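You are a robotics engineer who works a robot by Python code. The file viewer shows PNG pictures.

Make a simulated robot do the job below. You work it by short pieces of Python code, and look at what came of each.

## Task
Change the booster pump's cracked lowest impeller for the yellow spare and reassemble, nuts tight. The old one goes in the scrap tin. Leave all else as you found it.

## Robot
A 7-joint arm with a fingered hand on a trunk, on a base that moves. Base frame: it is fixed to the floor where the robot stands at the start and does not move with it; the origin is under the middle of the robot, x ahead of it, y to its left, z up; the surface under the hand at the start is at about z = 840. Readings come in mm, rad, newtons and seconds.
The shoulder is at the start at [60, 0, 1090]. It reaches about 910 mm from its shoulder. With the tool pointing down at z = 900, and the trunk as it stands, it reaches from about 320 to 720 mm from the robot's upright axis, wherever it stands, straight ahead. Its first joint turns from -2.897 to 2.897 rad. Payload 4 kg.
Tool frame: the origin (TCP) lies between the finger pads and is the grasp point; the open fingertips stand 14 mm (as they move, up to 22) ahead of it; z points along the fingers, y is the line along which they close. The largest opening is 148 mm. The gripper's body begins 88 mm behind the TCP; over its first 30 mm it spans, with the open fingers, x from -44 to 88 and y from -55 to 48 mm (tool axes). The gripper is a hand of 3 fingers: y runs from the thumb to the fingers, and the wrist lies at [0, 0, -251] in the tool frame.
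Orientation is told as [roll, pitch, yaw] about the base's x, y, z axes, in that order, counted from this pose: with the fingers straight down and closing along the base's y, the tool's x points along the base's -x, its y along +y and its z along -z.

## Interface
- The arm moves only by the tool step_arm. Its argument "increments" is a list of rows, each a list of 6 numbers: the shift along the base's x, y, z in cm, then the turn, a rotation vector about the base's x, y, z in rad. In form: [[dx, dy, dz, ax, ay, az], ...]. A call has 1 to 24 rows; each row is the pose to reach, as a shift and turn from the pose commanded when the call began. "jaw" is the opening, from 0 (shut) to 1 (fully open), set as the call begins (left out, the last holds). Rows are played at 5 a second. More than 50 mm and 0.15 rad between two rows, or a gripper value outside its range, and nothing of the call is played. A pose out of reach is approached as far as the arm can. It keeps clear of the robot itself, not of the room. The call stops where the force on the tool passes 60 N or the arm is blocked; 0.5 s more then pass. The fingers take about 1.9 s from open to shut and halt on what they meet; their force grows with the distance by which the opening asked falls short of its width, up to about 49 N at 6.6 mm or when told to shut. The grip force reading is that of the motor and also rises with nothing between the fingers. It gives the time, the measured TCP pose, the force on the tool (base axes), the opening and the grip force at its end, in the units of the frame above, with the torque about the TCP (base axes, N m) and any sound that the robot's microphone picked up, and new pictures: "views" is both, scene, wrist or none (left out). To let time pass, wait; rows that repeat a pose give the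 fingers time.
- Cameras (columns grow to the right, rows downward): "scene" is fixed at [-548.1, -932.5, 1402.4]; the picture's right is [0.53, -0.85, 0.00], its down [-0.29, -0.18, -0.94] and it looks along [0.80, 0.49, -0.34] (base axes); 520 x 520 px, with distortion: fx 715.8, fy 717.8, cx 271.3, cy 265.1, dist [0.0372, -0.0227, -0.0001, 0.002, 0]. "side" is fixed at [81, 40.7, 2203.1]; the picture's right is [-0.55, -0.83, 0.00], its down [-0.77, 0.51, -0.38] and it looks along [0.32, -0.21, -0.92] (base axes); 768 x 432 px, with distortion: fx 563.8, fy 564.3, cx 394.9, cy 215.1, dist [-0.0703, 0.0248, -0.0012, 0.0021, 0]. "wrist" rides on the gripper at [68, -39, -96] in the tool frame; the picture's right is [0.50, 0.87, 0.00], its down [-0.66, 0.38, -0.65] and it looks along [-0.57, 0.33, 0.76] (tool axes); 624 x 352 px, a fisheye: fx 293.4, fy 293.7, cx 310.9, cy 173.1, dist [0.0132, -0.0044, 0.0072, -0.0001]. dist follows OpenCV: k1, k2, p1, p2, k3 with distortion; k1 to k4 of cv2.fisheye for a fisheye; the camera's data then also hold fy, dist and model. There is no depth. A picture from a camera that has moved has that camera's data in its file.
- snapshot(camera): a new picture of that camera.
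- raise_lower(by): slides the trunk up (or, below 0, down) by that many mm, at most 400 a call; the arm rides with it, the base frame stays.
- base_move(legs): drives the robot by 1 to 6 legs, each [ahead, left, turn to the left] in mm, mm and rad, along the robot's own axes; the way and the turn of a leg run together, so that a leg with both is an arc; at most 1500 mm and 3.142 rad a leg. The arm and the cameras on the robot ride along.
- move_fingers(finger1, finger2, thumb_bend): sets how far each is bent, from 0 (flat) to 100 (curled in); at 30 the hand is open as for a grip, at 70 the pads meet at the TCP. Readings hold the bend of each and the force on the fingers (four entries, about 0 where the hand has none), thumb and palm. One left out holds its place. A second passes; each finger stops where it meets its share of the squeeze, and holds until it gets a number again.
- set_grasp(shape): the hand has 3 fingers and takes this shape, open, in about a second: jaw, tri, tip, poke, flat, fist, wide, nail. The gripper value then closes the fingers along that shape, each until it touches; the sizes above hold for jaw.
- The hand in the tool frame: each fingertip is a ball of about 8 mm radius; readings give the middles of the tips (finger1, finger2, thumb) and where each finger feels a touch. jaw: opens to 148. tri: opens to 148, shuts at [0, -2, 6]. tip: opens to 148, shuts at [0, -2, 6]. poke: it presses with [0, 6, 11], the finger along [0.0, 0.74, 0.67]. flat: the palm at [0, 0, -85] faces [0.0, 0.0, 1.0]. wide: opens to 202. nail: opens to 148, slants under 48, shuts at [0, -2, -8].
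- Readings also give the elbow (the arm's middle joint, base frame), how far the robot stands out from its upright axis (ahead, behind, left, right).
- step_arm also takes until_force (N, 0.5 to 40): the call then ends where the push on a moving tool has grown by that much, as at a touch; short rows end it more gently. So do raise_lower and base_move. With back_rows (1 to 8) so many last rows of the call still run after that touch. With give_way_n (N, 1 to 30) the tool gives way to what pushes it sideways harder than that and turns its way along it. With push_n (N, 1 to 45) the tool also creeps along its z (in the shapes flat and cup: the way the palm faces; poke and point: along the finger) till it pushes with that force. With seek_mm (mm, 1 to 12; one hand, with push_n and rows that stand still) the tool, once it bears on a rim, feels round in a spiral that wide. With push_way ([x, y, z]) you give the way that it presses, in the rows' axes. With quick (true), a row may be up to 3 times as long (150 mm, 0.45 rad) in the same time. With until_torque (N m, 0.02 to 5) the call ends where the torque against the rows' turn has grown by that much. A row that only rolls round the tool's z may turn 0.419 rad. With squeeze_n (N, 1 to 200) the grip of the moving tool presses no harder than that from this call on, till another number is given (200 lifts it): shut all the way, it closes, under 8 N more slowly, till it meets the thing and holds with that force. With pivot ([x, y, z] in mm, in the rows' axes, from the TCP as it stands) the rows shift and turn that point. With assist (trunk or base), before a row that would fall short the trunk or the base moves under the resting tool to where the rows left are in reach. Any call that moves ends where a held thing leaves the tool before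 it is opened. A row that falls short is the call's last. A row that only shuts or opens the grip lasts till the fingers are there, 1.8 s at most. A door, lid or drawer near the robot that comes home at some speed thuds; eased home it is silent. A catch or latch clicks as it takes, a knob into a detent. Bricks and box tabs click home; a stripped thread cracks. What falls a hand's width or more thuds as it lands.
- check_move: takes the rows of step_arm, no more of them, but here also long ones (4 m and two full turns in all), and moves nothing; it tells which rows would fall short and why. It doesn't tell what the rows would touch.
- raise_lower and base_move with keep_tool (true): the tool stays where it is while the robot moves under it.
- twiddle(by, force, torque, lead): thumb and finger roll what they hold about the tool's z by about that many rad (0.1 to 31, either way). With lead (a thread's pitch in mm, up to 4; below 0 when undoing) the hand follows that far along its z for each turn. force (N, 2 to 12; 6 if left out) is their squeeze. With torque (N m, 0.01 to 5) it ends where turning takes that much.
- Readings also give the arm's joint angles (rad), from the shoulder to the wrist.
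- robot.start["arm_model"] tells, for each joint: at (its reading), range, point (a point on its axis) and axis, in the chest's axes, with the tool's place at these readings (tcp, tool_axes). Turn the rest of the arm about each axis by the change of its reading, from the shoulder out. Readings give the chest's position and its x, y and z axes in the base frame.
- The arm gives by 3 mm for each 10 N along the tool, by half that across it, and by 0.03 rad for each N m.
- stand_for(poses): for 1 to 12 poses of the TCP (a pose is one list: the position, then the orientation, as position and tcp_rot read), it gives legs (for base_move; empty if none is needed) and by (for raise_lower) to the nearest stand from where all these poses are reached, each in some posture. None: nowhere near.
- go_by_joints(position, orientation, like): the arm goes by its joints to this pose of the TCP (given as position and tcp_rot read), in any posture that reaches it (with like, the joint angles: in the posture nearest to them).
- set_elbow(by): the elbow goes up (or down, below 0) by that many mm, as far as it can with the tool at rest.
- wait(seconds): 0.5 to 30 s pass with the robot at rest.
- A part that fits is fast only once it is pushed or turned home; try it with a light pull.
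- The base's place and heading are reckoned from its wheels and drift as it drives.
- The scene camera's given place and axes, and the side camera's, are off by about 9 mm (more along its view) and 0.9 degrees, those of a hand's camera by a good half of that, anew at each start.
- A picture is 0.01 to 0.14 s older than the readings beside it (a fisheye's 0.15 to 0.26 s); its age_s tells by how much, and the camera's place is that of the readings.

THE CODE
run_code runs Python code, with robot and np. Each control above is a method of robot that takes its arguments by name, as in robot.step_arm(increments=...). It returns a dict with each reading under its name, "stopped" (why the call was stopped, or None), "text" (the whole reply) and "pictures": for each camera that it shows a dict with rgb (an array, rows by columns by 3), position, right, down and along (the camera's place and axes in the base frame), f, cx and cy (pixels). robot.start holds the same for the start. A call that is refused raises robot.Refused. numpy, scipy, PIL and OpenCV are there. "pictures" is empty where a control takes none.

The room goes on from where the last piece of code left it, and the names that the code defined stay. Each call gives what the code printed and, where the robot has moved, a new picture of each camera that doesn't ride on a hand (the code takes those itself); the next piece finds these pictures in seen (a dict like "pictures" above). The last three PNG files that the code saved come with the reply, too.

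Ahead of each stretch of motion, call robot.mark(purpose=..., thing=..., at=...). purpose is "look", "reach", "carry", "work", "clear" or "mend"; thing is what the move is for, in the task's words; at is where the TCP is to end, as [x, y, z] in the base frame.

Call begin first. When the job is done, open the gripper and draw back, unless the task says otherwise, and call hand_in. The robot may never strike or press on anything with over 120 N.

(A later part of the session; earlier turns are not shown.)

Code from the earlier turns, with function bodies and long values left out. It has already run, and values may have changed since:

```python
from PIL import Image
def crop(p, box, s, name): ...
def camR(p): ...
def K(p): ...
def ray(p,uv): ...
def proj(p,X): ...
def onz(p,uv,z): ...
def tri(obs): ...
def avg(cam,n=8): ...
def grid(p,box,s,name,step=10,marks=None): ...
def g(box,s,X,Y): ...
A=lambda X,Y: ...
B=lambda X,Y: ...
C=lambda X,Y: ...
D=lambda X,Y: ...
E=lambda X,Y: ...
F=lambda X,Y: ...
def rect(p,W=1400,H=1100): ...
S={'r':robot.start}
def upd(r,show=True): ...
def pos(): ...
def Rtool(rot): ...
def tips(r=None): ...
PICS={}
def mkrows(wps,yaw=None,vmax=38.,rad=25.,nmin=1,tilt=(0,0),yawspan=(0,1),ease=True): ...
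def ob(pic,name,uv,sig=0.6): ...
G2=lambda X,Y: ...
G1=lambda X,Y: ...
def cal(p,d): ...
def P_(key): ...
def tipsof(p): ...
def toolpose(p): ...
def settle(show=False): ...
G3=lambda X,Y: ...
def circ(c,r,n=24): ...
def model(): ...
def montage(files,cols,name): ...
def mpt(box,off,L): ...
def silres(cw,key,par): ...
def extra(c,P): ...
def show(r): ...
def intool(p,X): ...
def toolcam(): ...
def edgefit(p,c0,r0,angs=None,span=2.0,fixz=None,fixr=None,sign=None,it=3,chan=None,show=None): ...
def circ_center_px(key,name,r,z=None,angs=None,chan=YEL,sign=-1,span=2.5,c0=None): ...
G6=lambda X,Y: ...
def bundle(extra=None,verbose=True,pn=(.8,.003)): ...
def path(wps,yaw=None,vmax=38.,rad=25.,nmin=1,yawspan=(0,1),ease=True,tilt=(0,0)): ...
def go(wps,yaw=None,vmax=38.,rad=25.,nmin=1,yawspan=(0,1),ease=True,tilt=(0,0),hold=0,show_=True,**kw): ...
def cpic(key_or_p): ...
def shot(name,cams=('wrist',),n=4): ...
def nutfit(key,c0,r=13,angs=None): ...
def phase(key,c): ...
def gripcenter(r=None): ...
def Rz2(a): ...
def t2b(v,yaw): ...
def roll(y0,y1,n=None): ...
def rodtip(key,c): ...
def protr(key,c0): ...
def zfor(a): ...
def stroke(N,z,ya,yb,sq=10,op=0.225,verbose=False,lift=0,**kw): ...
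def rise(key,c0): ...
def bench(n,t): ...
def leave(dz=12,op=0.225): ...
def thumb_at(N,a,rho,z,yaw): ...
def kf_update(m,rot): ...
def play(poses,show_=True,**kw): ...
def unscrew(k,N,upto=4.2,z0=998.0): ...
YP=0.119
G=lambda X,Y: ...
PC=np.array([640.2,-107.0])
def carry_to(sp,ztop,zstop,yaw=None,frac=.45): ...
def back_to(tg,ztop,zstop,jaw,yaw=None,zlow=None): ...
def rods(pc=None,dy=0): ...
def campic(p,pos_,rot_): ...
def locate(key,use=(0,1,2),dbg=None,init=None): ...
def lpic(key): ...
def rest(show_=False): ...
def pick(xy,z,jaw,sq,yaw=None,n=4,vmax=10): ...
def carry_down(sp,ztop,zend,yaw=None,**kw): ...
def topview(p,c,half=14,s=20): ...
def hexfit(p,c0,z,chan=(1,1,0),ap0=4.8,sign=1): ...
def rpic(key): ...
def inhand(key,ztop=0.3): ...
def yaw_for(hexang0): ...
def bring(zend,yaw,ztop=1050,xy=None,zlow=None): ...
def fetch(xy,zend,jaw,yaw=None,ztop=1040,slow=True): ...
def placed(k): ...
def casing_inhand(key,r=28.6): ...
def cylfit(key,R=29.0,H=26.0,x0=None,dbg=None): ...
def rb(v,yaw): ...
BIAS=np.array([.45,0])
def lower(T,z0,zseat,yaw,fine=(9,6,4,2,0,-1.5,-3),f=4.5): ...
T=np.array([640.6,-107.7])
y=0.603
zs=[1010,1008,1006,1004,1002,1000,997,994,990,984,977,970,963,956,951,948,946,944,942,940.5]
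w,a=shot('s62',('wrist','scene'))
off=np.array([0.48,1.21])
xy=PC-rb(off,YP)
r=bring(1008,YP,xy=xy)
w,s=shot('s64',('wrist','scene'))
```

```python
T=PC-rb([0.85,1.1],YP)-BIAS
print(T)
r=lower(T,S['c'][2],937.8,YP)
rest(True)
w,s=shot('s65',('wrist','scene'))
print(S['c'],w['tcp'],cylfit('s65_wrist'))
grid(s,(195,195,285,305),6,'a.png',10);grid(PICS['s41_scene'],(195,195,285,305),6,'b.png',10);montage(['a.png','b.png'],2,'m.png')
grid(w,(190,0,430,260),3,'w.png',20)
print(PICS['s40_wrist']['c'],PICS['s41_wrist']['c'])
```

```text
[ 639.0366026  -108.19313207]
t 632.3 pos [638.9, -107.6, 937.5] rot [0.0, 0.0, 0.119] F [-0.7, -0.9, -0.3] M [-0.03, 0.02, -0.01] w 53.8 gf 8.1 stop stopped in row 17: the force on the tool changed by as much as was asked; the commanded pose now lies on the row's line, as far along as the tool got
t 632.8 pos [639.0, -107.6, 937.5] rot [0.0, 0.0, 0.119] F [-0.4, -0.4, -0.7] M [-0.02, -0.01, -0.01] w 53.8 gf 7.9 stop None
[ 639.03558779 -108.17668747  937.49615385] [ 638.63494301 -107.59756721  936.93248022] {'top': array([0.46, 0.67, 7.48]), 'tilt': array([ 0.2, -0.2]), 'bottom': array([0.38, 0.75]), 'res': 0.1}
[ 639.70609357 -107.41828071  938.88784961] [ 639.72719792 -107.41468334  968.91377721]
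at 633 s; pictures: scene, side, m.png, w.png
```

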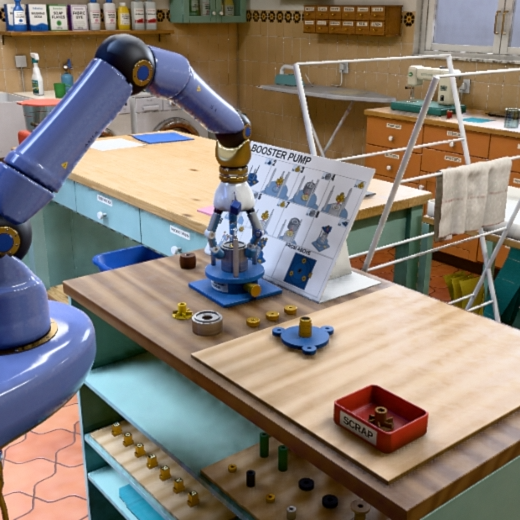

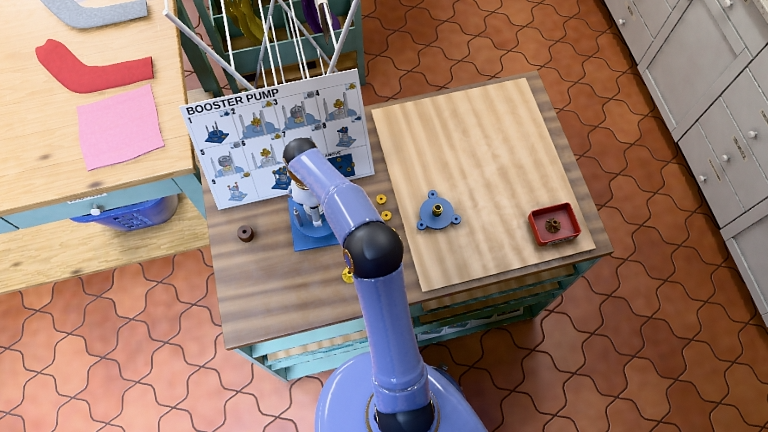

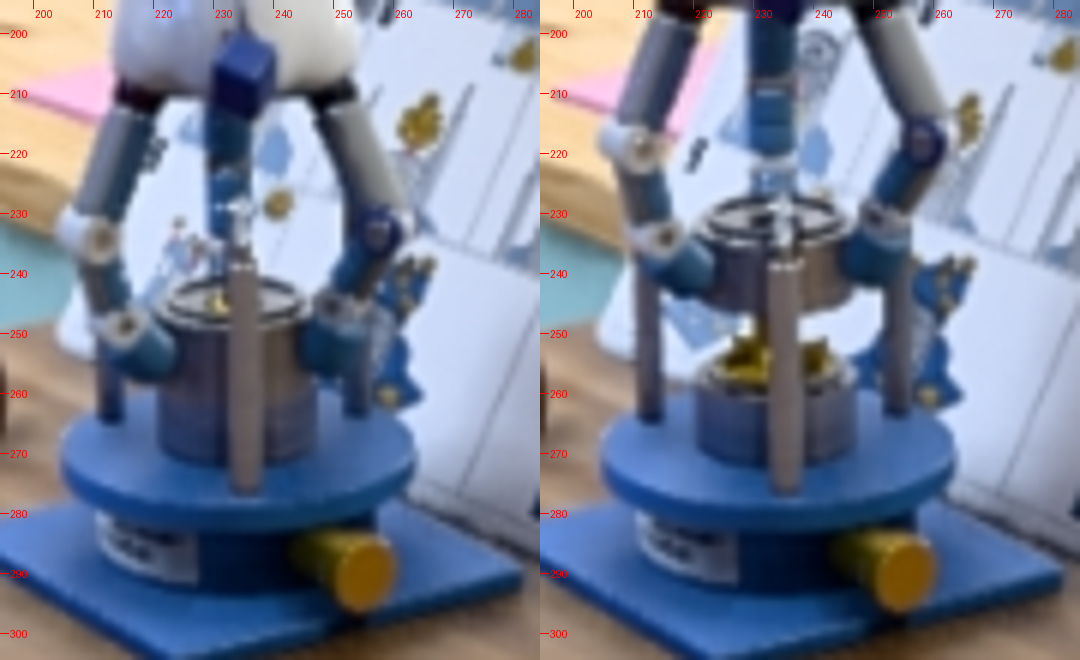

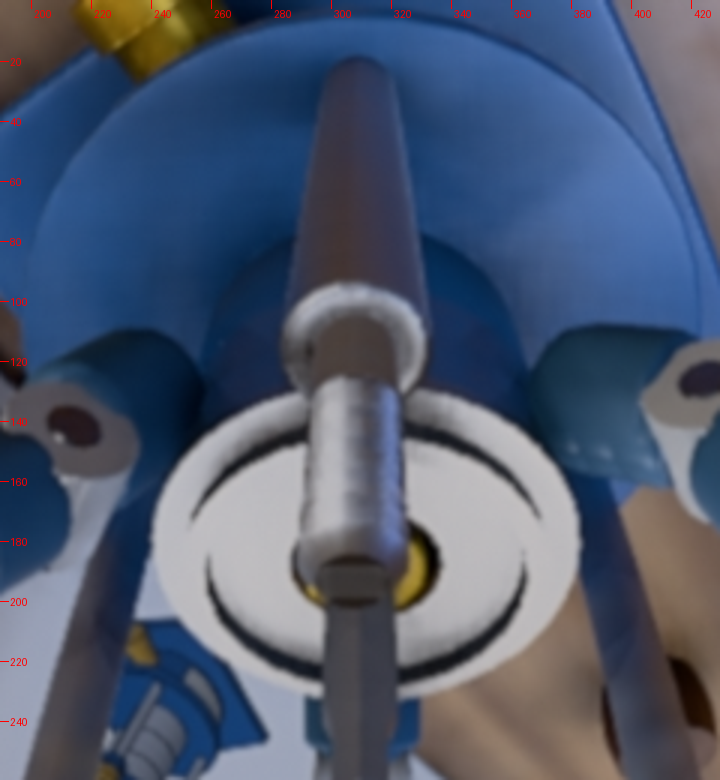

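```python
xy=placed('I3');print(xy)
robot.mark(purpose='reach',thing='top impeller',at=[*xy,866.3])
r=fetch(xy,890,0.48,YP,slow=False) if False else fetch(xy,890,0.48,YP)
rest(True)
w,s=shot('s66',('wrist','scene'))
w['m']=(0.6*w['c']+w['tcp']+np.array(S['r']['position']))/2.6
p=rpic('s66_wrist')
h=hexfit(p,xy,866.3);print(h,S['c'],w['m'])
a=np.radians(h[1]+60*np.arange(6));M=proj(p,np.c_[h[0][0]+h[2]/.866*np.cos(a),h[0][1]+h[2]/.866*np.sin(a),0*a+866.3])
grid(w,(250,60,380,190),7,'w.png',10,marks=M)
grid(s,(160,195,285,345),5,'a.png',10)
```

```text
[473.2233012  -96.11369568]
t 636.9 pos [472.9, -97.3, 889.4] rot [0.001, -0.003, 0.118] F [0.2, -0.6, 0.2] M [0.02, -0.02, 0.01] w 70.9 gf 0.2 stop None
t 637.4 pos [472.9, -97.3, 889.0] rot [0.002, -0.002, 0.12] F [-0.5, 0.4, 0.5] M [0.0, 0.01, 0.02] w 70.9 gf 0.1 stop None
(array([471.32666977, -94.63483541]), np.float64(4.4940602114497405), np.float64(4.762224481812772), np.float64(101.62669372558594)) [473.20579444 -96.17793404 889.59964032] [473.14995403 -96.40165516 889.3684845 ]
at 637 s; pictures: scene, side, w.png, a.png
```

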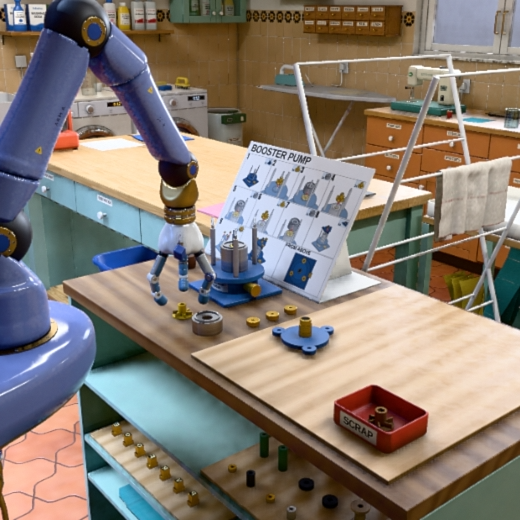

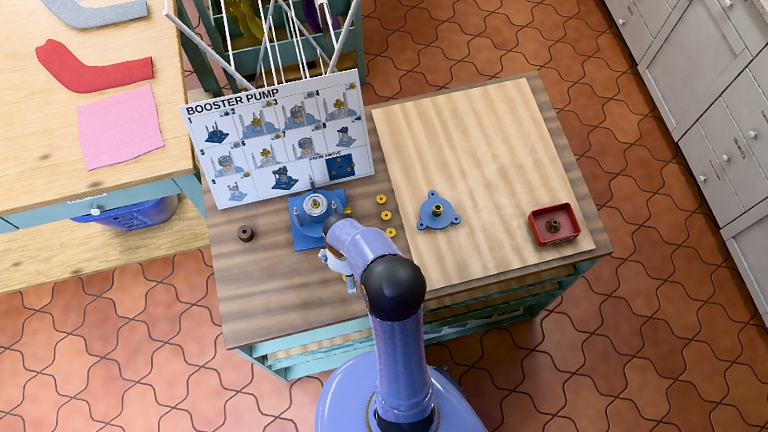

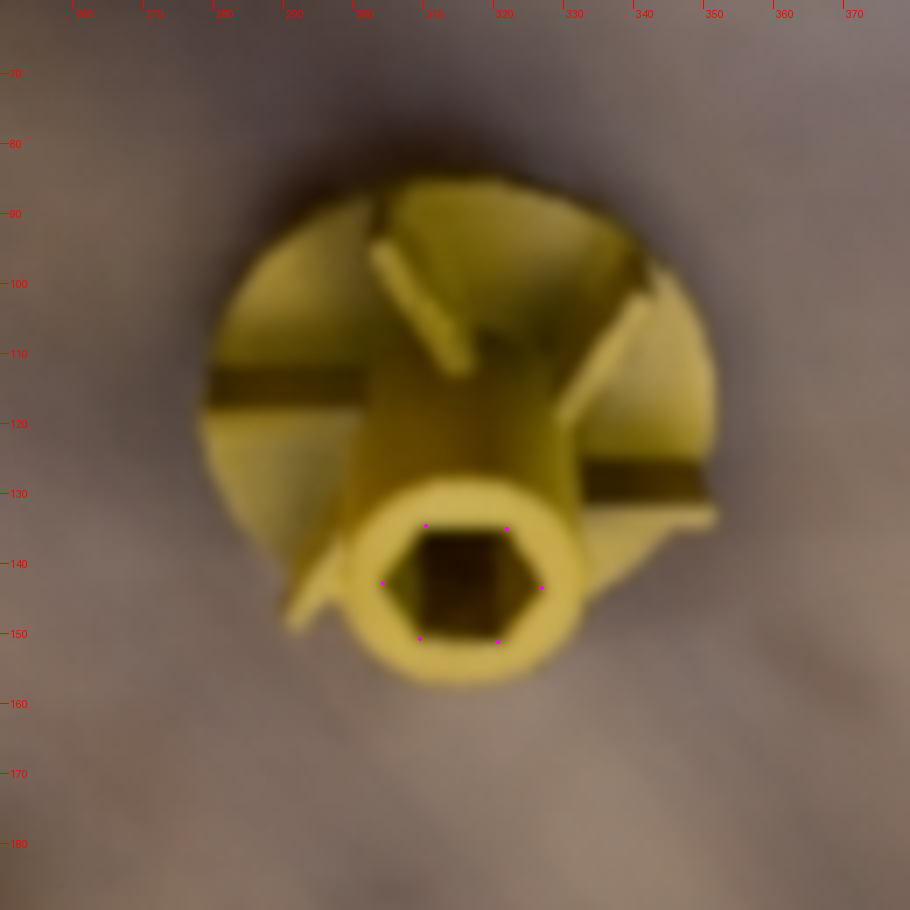

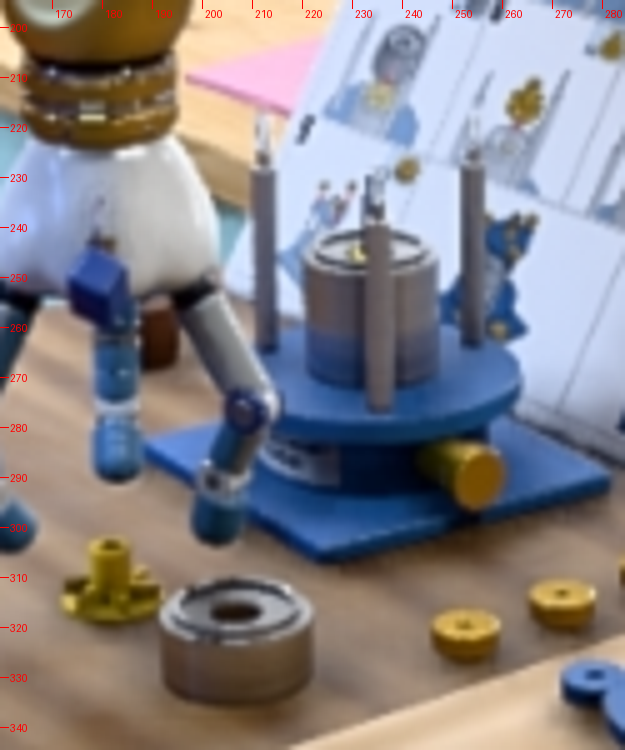

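```python
xy=np.array([471.4,-94.7])
r=pick(xy,866.3,0.18,5,np.radians(4.5-6),n=7,vmax=8)
w=shot('s67')
h=inhand('s67_wrist');print(h[:5],yaw_for(h[1]))
grid(w,(240,80,390,220),6,'w.png',10,marks=h[5])
```

```text
t 638.9 pos [473.0, -95.0, 865.3] rot [0.0, 0.0, -0.027] F [-0.1, -0.5, 0.2] M [0.03, 0.0, -0.01] w 26.9 gf 0.0 stop None
t 640.8 pos [472.4, -92.9, 866.2] rot [0.0, 0.0, -0.027] F [0.0, 0.5, -0.1] M [-0.01, 0.03, -0.02] w 11.9 gf 3.3 stop None
[3.0, 3.4, 0.0, 0.0, 3.5, 0.0] [0.5 1.6] 13.9
(array([-0.53,  1.46]), np.float64(6.9), np.float64(4.95), array([  0.15,   1.28, -24.3 ]), 0.17) 0.5305800926062761
at 641 s; pictures: scene, side, w.png
```

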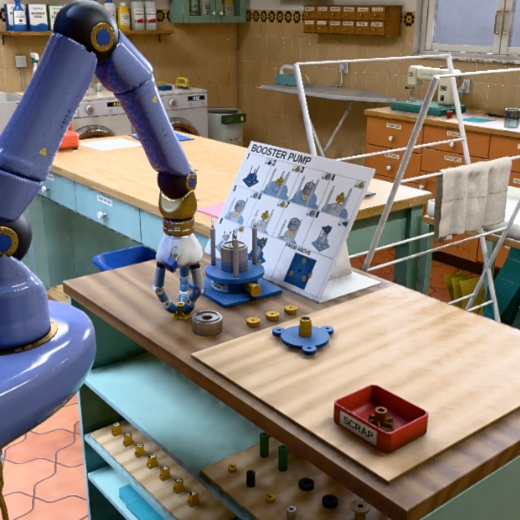

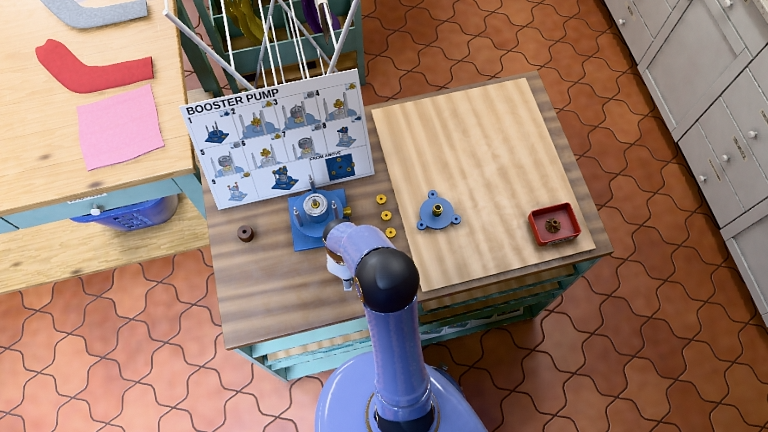

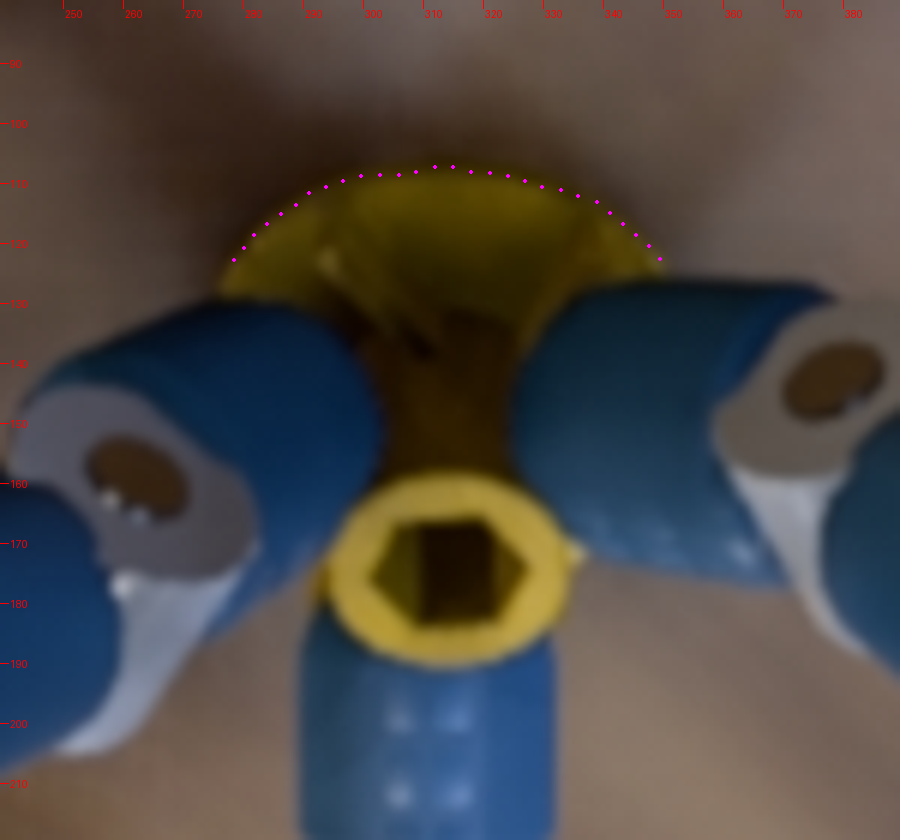

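```python
y=yaw_for(6.9);xy=PC-rb([-0.2,1.35],y)-BIAS
robot.mark(purpose='carry',thing='top impeller',at=[*xy,969.5])
r=bring(1012,y,xy=xy)
rest(True)
w,s=shot('s68',('wrist','scene'))
h=inhand('s68_wrist');L=locate('s68_wrist',dbg='a.png')
print(S['c'],S['crot'],w['tcp'],L,h[:5],yaw_for(h[1]))
for k in ('s57','s58','s61','s62'):
    try: print(k,PICS[k+'_wrist']['c'],PICS[k+'_wrist']['crot'][2],PICS[k+'_wrist'].get('loc'),inhand(k+'_wrist')[:5])
    except Exception as e: print(k,e)
```

```text
t 643.8 pos [641.2, -105.2, 1012.8] rot [-0.002, 0.001, 0.531] F [0.1, -0.6, 0.5] M [-0.01, 0.0, 0.0] w 11.0 gf 3.1 stop None
t 644.3 pos [641.2, -105.2, 1012.9] rot [-0.002, 0.0, 0.531] F [-0.1, -0.5, -0.1] M [0.02, -0.02, 0.01] w 11.0 gf 3.6 stop None
[ 640.63742792 -107.91009392 1012.21442859] [-9.05768883e-05  2.26442221e-05  5.30599110e-01] [ 642.15655427 -105.4206093  1014.50680604] (array([ 6.41462021e+02, -1.05588685e+02,  1.01232949e+03,  5.33677873e-01]), 0.13) (array([-0.82,  1.16]), np.float64(6.3), np.float64(4.94), array([ -1.17,   1.62, -24.3 ]), 0.13) 0.5410520681182421
s57 [ 641.03030832 -108.92475104  990.        ] 0.1190493554049003 [ 6.42856256e+02 -1.08736732e+02  9.89341907e+02  1.21609105e-01] (array([ 8.12, -1.82]), np.float64(5.8), np.float64(2.04), array([  9.69,  -3.43, -24.3 ]), 0.41)
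s58 [ 640.11271344 -110.18995312  912.60269225] 0.11904816785128296 None (array([ 2.18, -2.59]), np.float64(27.3), np.float64(5.08), array([  3.12,  -4.11, -24.3 ]), 0.31)
s61 [ 640.1996843  -107.64381115 1012.03410499] 0.5863180768713413 [ 6.39751879e+02 -1.06362524e+02  1.01087233e+03  5.86926723e-01] (array([-0.31,  0.68]), np.float64(2.4), np.float64(4.84), array([ -0.33,   0.43, -24.3 ]), 0.09)
s62 [ 640.6        -107.7         943.17948718] 0.603 None (array([0.51, 1.29]), np.float64(59.5), np.float64(5.13), array([  0.1 ,   1.36, -24.3 ]), 0.12)
at 644 s; pictures: scene, side, a.png
```

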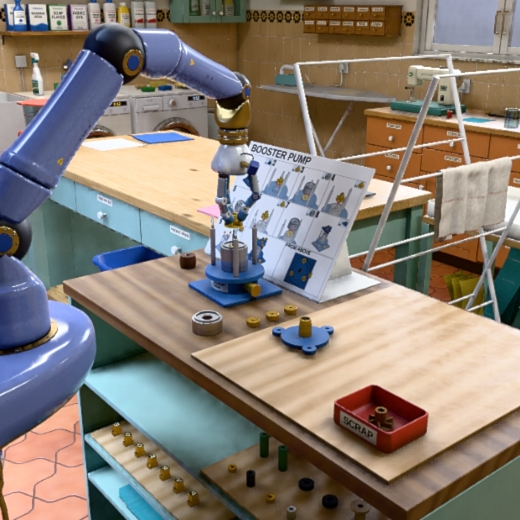

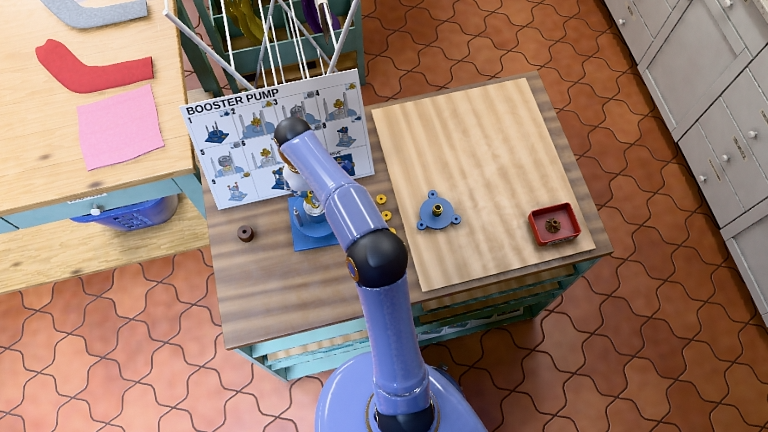

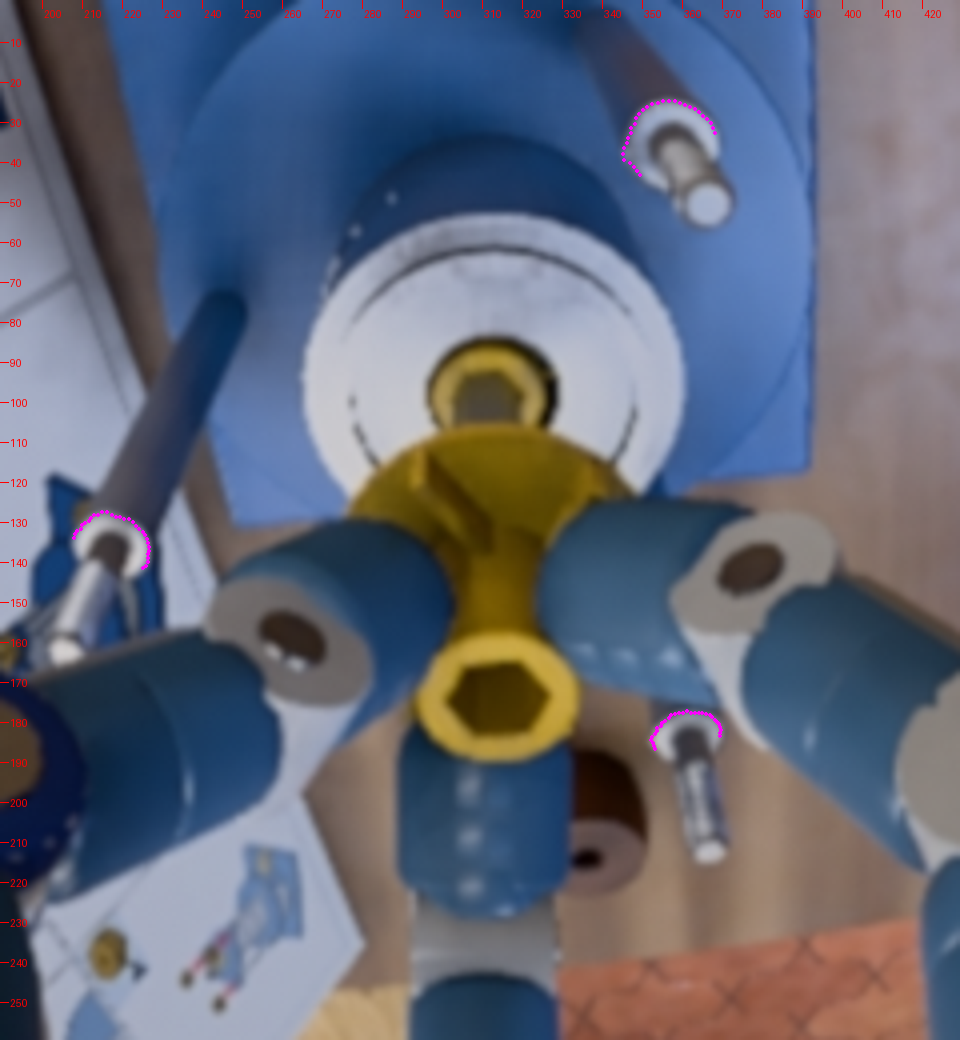

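```python
y=0.541;T=PC-rb([-1.1,1.5],y)-BIAS;print(T)
c=S['c'].copy()
r=play([(*T,z,y) for z in (1011,1010,1009,1008,1007.3)],until_force=4)
rest(True)
w=shot('s69')
h=inhand('s69_wrist');L=locate('s69_wrist',dbg='a.png')
print(S['c'],w['tcp'],L,h[:5],yaw_for(h[1]),'bore at',L[0][:2]+rb(h[3],y),L[0][:2]+rb(h[0],y))
```

```text
[ 641.46540369 -107.71929839]
t 645.6 pos [641.3, -107.4, 1007.2] rot [-0.001, 0.001, 0.54] F [0.5, -0.2, -0.6] M [0.04, -0.02, -0.01] w 11.0 gf 4.3 stop None
t 646.1 pos [641.2, -107.3, 1007.3] rot [-0.001, 0.001, 0.54] F [-0.3, -1.1, 0.1] M [0.02, -0.05, 0.0] w 11.0 gf 3.1 stop None
[ 641.454122   -107.69995651 1007.28987022] [ 642.44735221 -106.61288351 1006.86724534] (array([ 6.42466816e+02, -1.06688084e+02,  1.00624473e+03,  5.42221297e-01]), 0.16) (array([-0.82,  1.15]), np.float64(6.3), np.float64(4.94), array([ -1.36,   1.71, -24.3 ]), 0.11) 0.5410520681182421 bore at [ 640.42039361 -105.92267322] [ 641.17167476 -106.12460547]
at 646 s; pictures: scene, side, a.png
```

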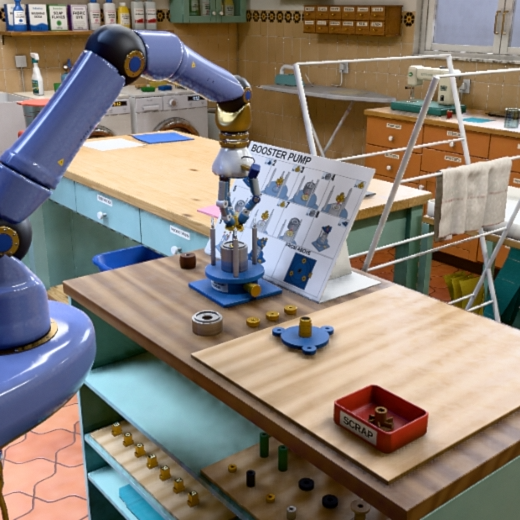

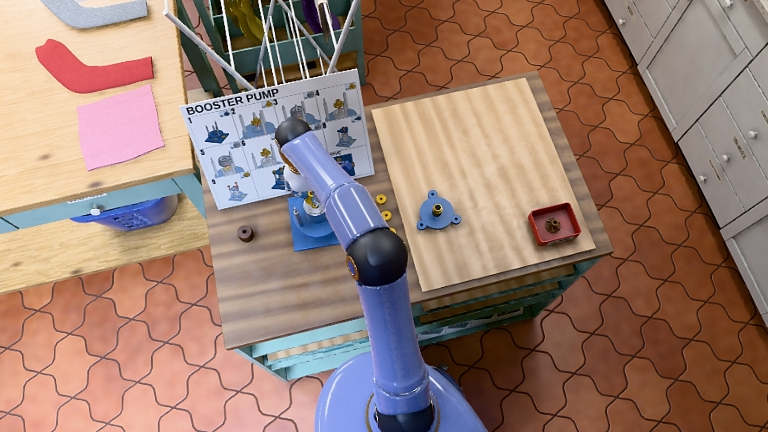

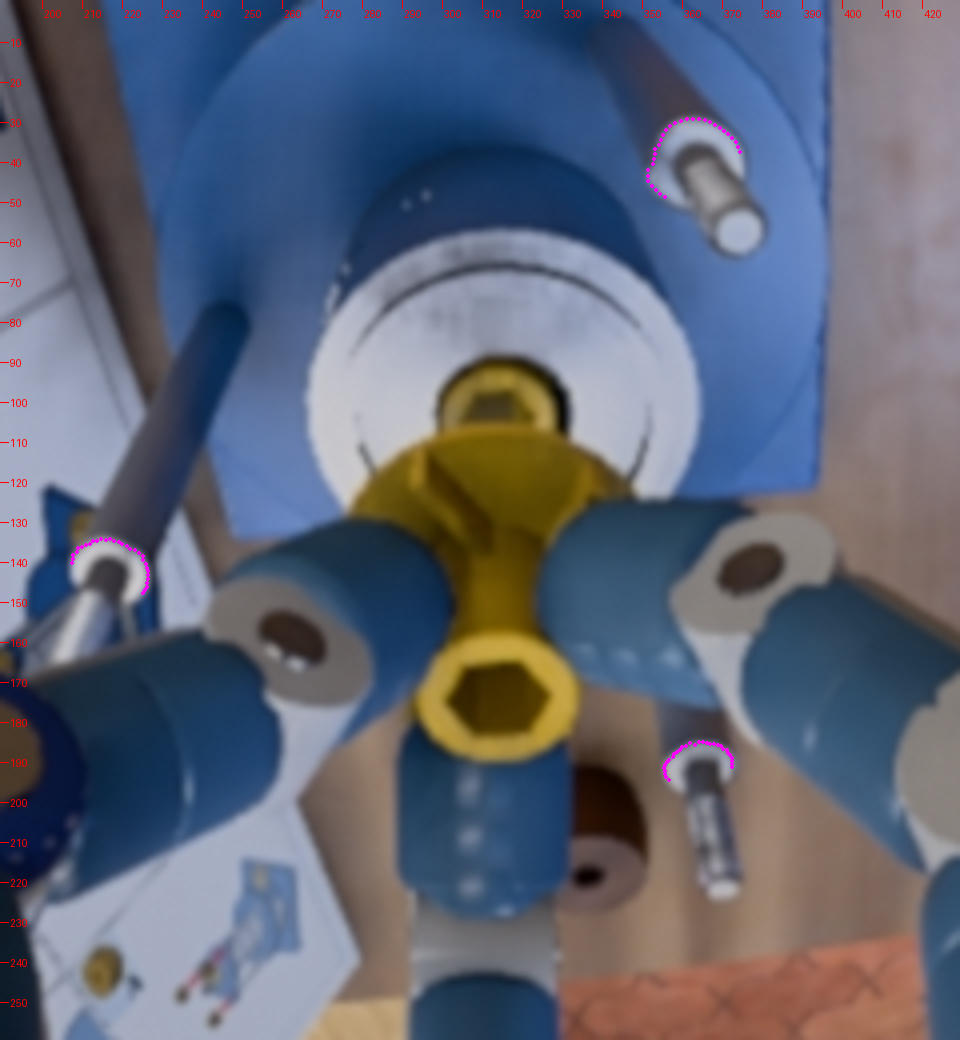

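```python
T=np.array([641.1,-108.35])
zs=[1006.8,1006,1005,1004,1003,1001.5,999.5,997,993.5,989.5,985.5,981.5,977.5,974.5,972.5,971,969.5,968.3,967.3,966.3]
r=play([(*T,z,y) for z in zs],until_force=5)
rest(True)
w,s=shot('s70',('wrist','scene'))
h=inhand('s70_wrist');print(S['c'],w['tcp'],h[:5])
grid(s,(195,195,285,305),6,'a.png',10);grid(w,(220,40,410,260),3,'b.png',20);montage(['a.png','b.png'],2,'m.png')
```

```text
t 651.0 pos [642.1, -106.5, 969.0] rot [-0.001, 0.002, 0.54] F [-0.8, 0.1, 2.1] M [0.01, 0.04, 0.0] w 12.4 gf 4.9 stop stopped in row 20: the force on the tool changed by as much as was asked; the commanded pose now lies on the row's line, as far along as the tool got
t 651.5 pos [642.2, -106.6, 969.4] rot [-0.003, 0.001, 0.54] F [0.6, -0.9, 1.7] M [0.03, -0.01, -0.02] w 11.2 gf 5.1 stop None
[ 641.12901025 -108.30384733  969.20384615] [ 641.96287443 -106.56492306  969.84582399] (array([0.04, 1.81]), np.float64(5.2), np.float64(5.07), array([ -0.19,   2.14, -24.3 ]), 0.09)
at 651 s; pictures: scene, side, m.png
```

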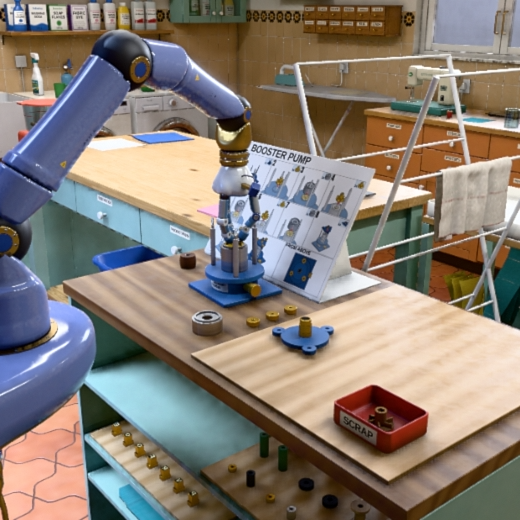

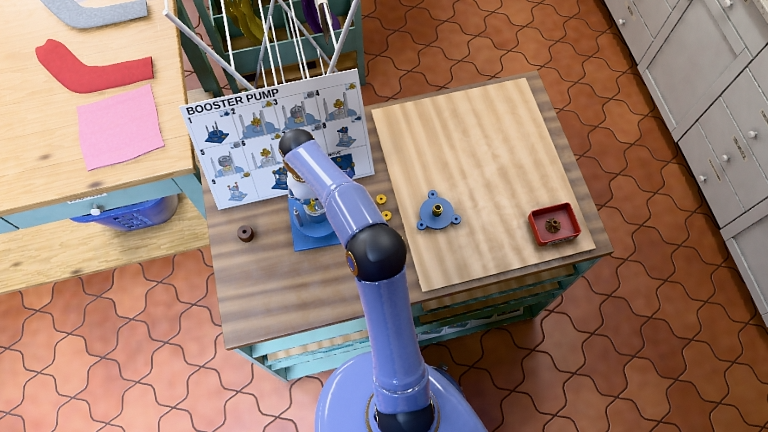

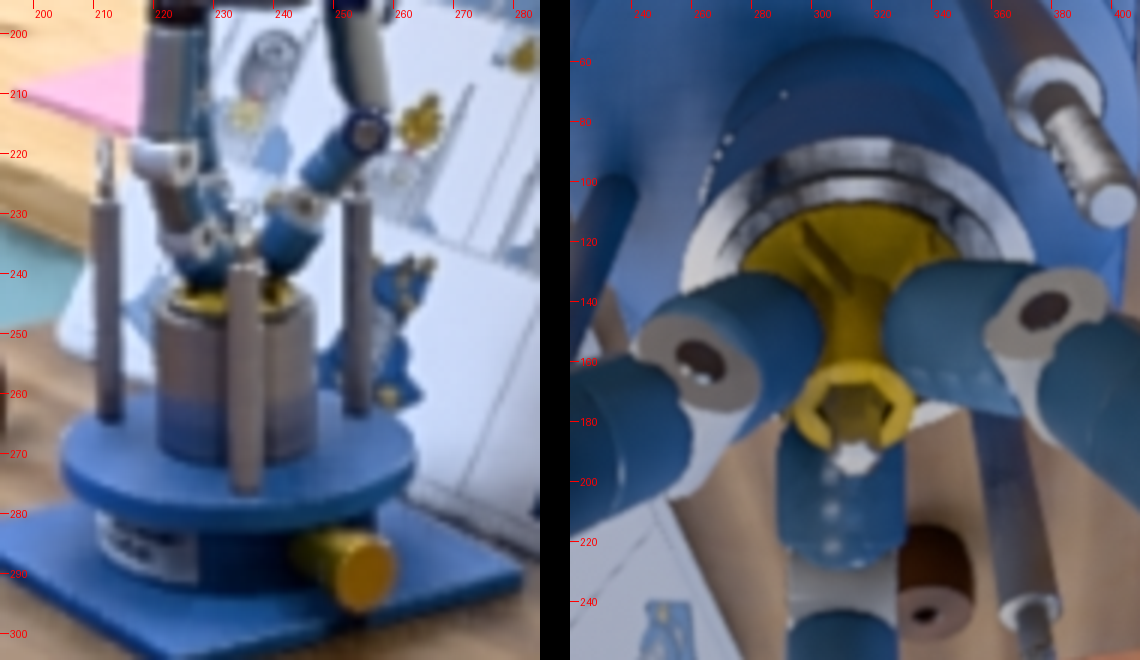

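```python
xy=placed('C3');print(xy)
robot.mark(purpose='reach',thing='top casing',at=[*xy,860.5])
r=fetch(xy,860.5,0.49)
if r['stopped'] is None:
    r=play([(*S['c'],YP)]*4,jaw=0,squeeze_n=8);print(r['finger forces'],gripcenter(r))
w,s=shot('s71',('wrist','scene'))
print(cylfit('s71_wrist',dbg='a.png'))
grid(s,(160,195,285,345),5,'b.png',10)
```

```text
[ 444.8496461  -174.97837185]
t 656.1 pos [444.2, -177.1, 858.9] rot [-0.001, 0.0, 0.12] F [-0.2, -0.7, -0.2] M [-0.02, 0.01, 0.02] w 72.1 gf 0.1 stop None
t 657.7 pos [444.2, -176.9, 858.6] rot [-0.001, 0.0, 0.12] F [-0.5, -0.3, -0.3] M [0.01, 0.0, -0.02] w 53.4 gf 8.0 stop None
[6.9, 7.5, 0.1, 0.1, 7.0, 0.0] (array([1.28286625, 0.05046988]), np.float64(33.89738814425666))
{'top': array([-0.13,  0.48,  7.89]), 'tilt': array([-0.1, -0.2]), 'bottom': array([-0.08,  0.56]), 'res': 0.06}
at 658 s; pictures: scene, side, a.png, b.png
```

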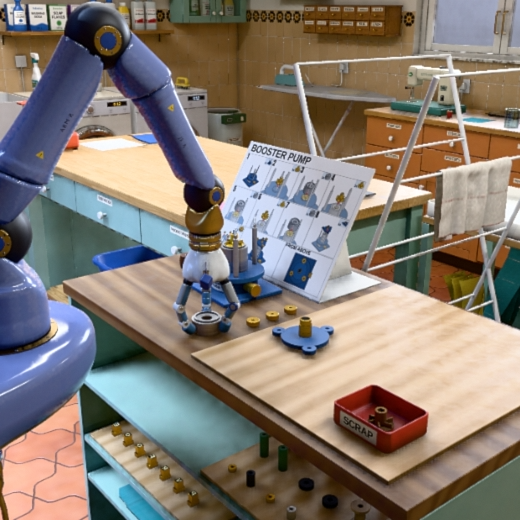

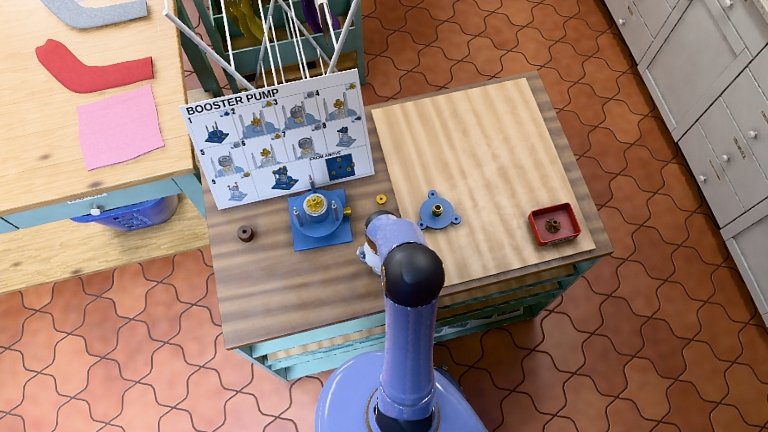

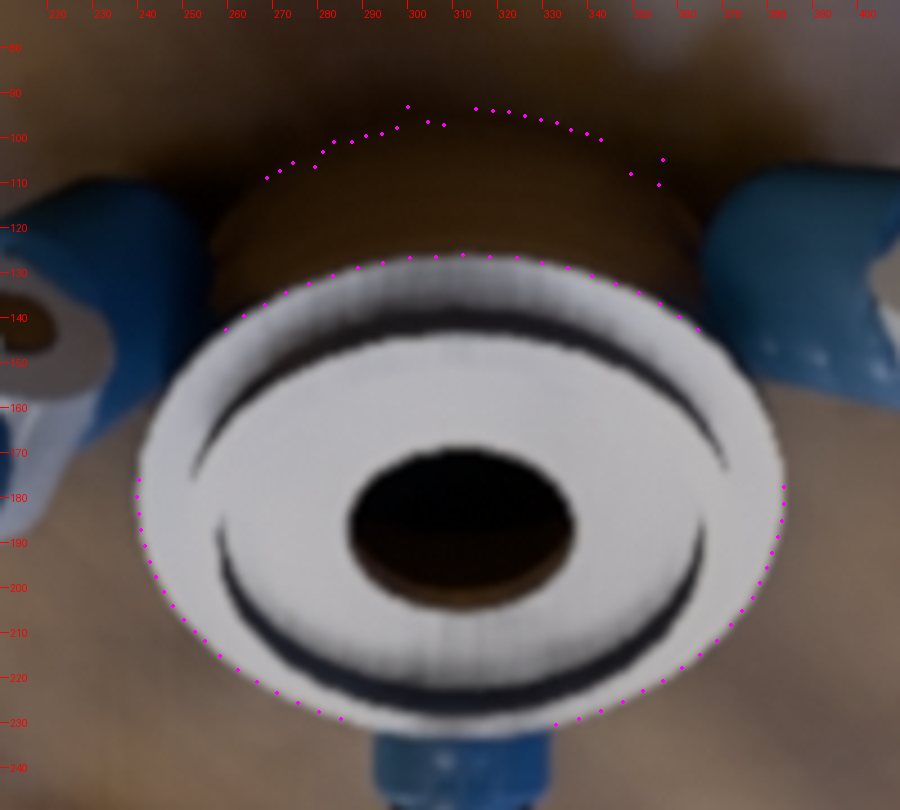

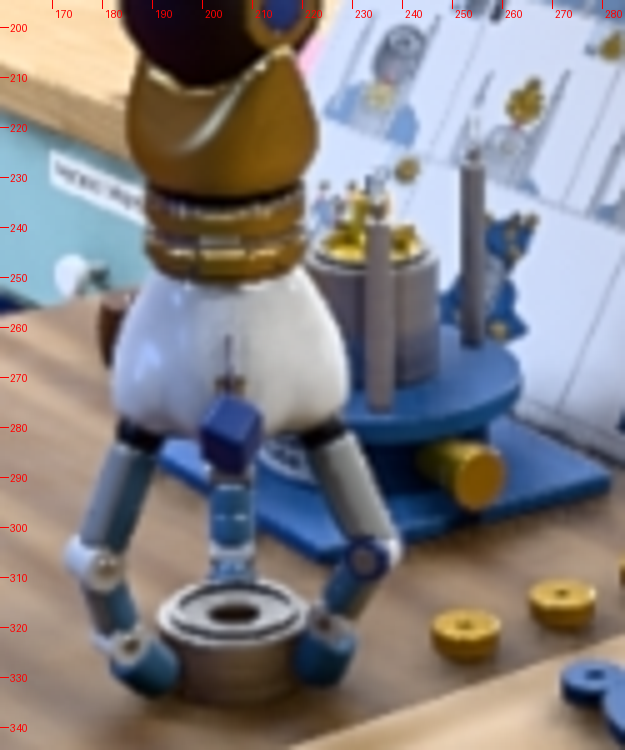

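```python
xy=PC-rb([0.1,0.56],YP)-BIAS
robot.mark(purpose='carry',thing='top casing',at=[*xy,963.3])
r=bring(1008,YP,xy=xy)
rest(True)
w,s=shot('s72',('wrist','scene'))
print(S['c'],w['tcp'],locate('s72_wrist',dbg='a.png'),cylfit('s72_wrist'))
```

```text
t 660.7 pos [642.0, -106.9, 1007.9] rot [-0.001, 0.0, 0.122] F [0.4, 0.2, -2.6] M [0.0, 0.01, 0.0] w 53.4 gf 7.7 stop None
t 661.2 pos [641.9, -107.2, 1008.1] rot [-0.001, 0.0, 0.12] F [-0.6, 0.0, -1.9] M [0.01, 0.01, -0.01] w 53.4 gf 8.3 stop None
[ 639.77584968 -107.55802448 1008.02010421] [ 641.07432616 -107.24945808 1009.2347709 ] (array([ 6.42549834e+02, -1.06805908e+02,  1.00729207e+03,  1.19587513e-01]), 0.16) {'top': array([0.12, 0.34, 7.8 ]), 'tilt': array([ 0. , -0.3]), 'bottom': array([0.11, 0.48]), 'res': 0.09}
at 661 s; pictures: scene, side, a.png
```

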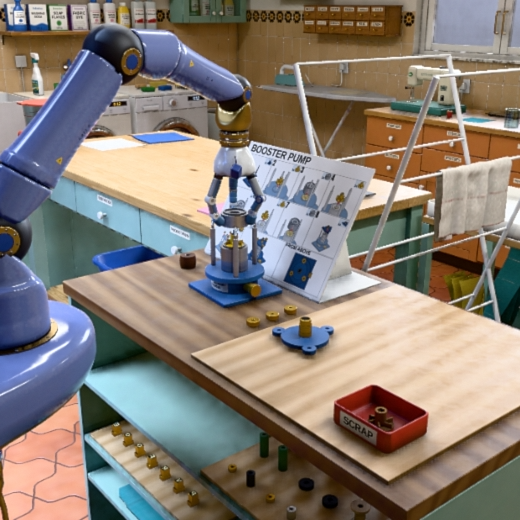

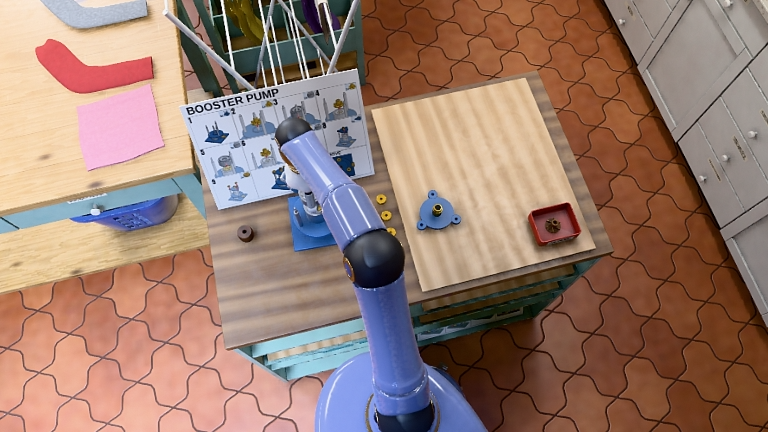

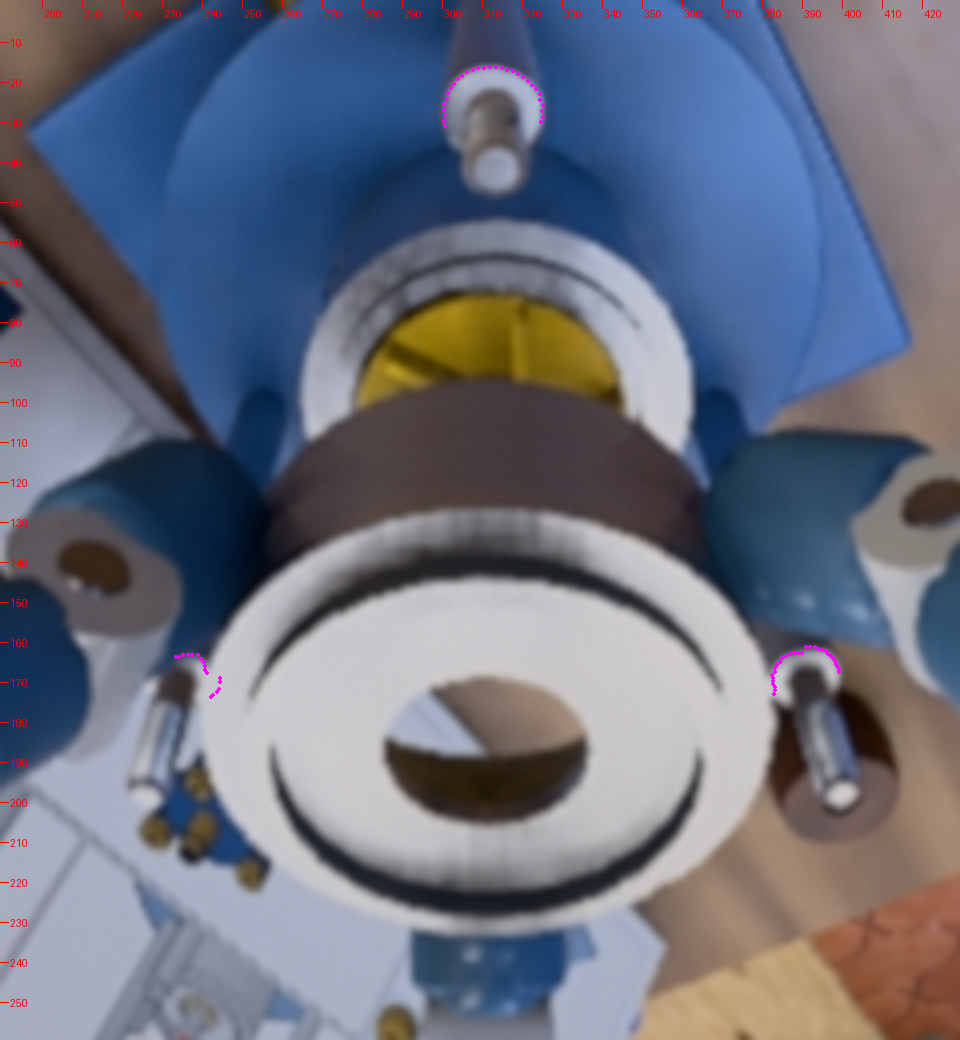

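```python
T=PC-rb([0.11,0.48],YP)-BIAS-[0.3,0.2]
print(T)
r=lower(T,S['c'][2],963.2,YP)
rest(True)
w,s=shot('s73',('wrist','scene'))
print(S['c'],w['tcp'],cylfit('s73_wrist'),locate('s73_wrist',use=(0,1,2)))
grid(s,(195,195,285,305),6,'a.png',10);grid(PICS['s30_scene'],(195,195,285,305),6,'b.png',10);montage(['a.png','b.png'],2,'m.png')
grid(w,(190,0,430,260),3,'a.png',20);grid(PICS['s31_wrist'],(190,0,430,260),3,'b.png',20);montage(['a.png','b.png'],2,'w.png')
print(PICS['s31_wrist']['c'],cylfit('s31_wrist'))
```

```text
[ 639.39776322 -107.6896645 ]
t 664.7 pos [639.2, -106.8, 963.2] rot [-0.001, -0.002, 0.12] F [0.6, 0.2, 0.3] M [0.02, -0.02, 0.02] w 52.9 gf 8.2 stop stopped in row 12: the force on the tool changed by as much as was asked; the commanded pose now lies on the row's line, as far along as the tool got
t 665.2 pos [639.2, -106.8, 963.3] rot [-0.001, -0.002, 0.122] F [-0.9, -0.4, -0.4] M [-0.01, -0.01, -0.02] w 52.9 gf 7.1 stop None
[ 639.39241908 -107.66562316  963.25      ] [ 639.55749147 -107.36329304  962.68285806] {'top': array([0.12, 0.35, 8.1 ]), 'tilt': array([0.5, 0. ]), 'bottom': array([-0.1 ,  0.33]), 'res': 0.1} (array([ 6.39700498e+02, -1.07168428e+02,  9.62259064e+02,  1.22621929e-01]), 0.18)
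[ 640.20329445 -107.01647223  964.87460678] {'top': array([-1.13,  0.06,  6.87]), 'tilt': array([0.3, 0. ]), 'bottom': array([-1.27,  0.05]), 'res': 0.07}
at 665 s; pictures: scene, side, m.png, w.png
```

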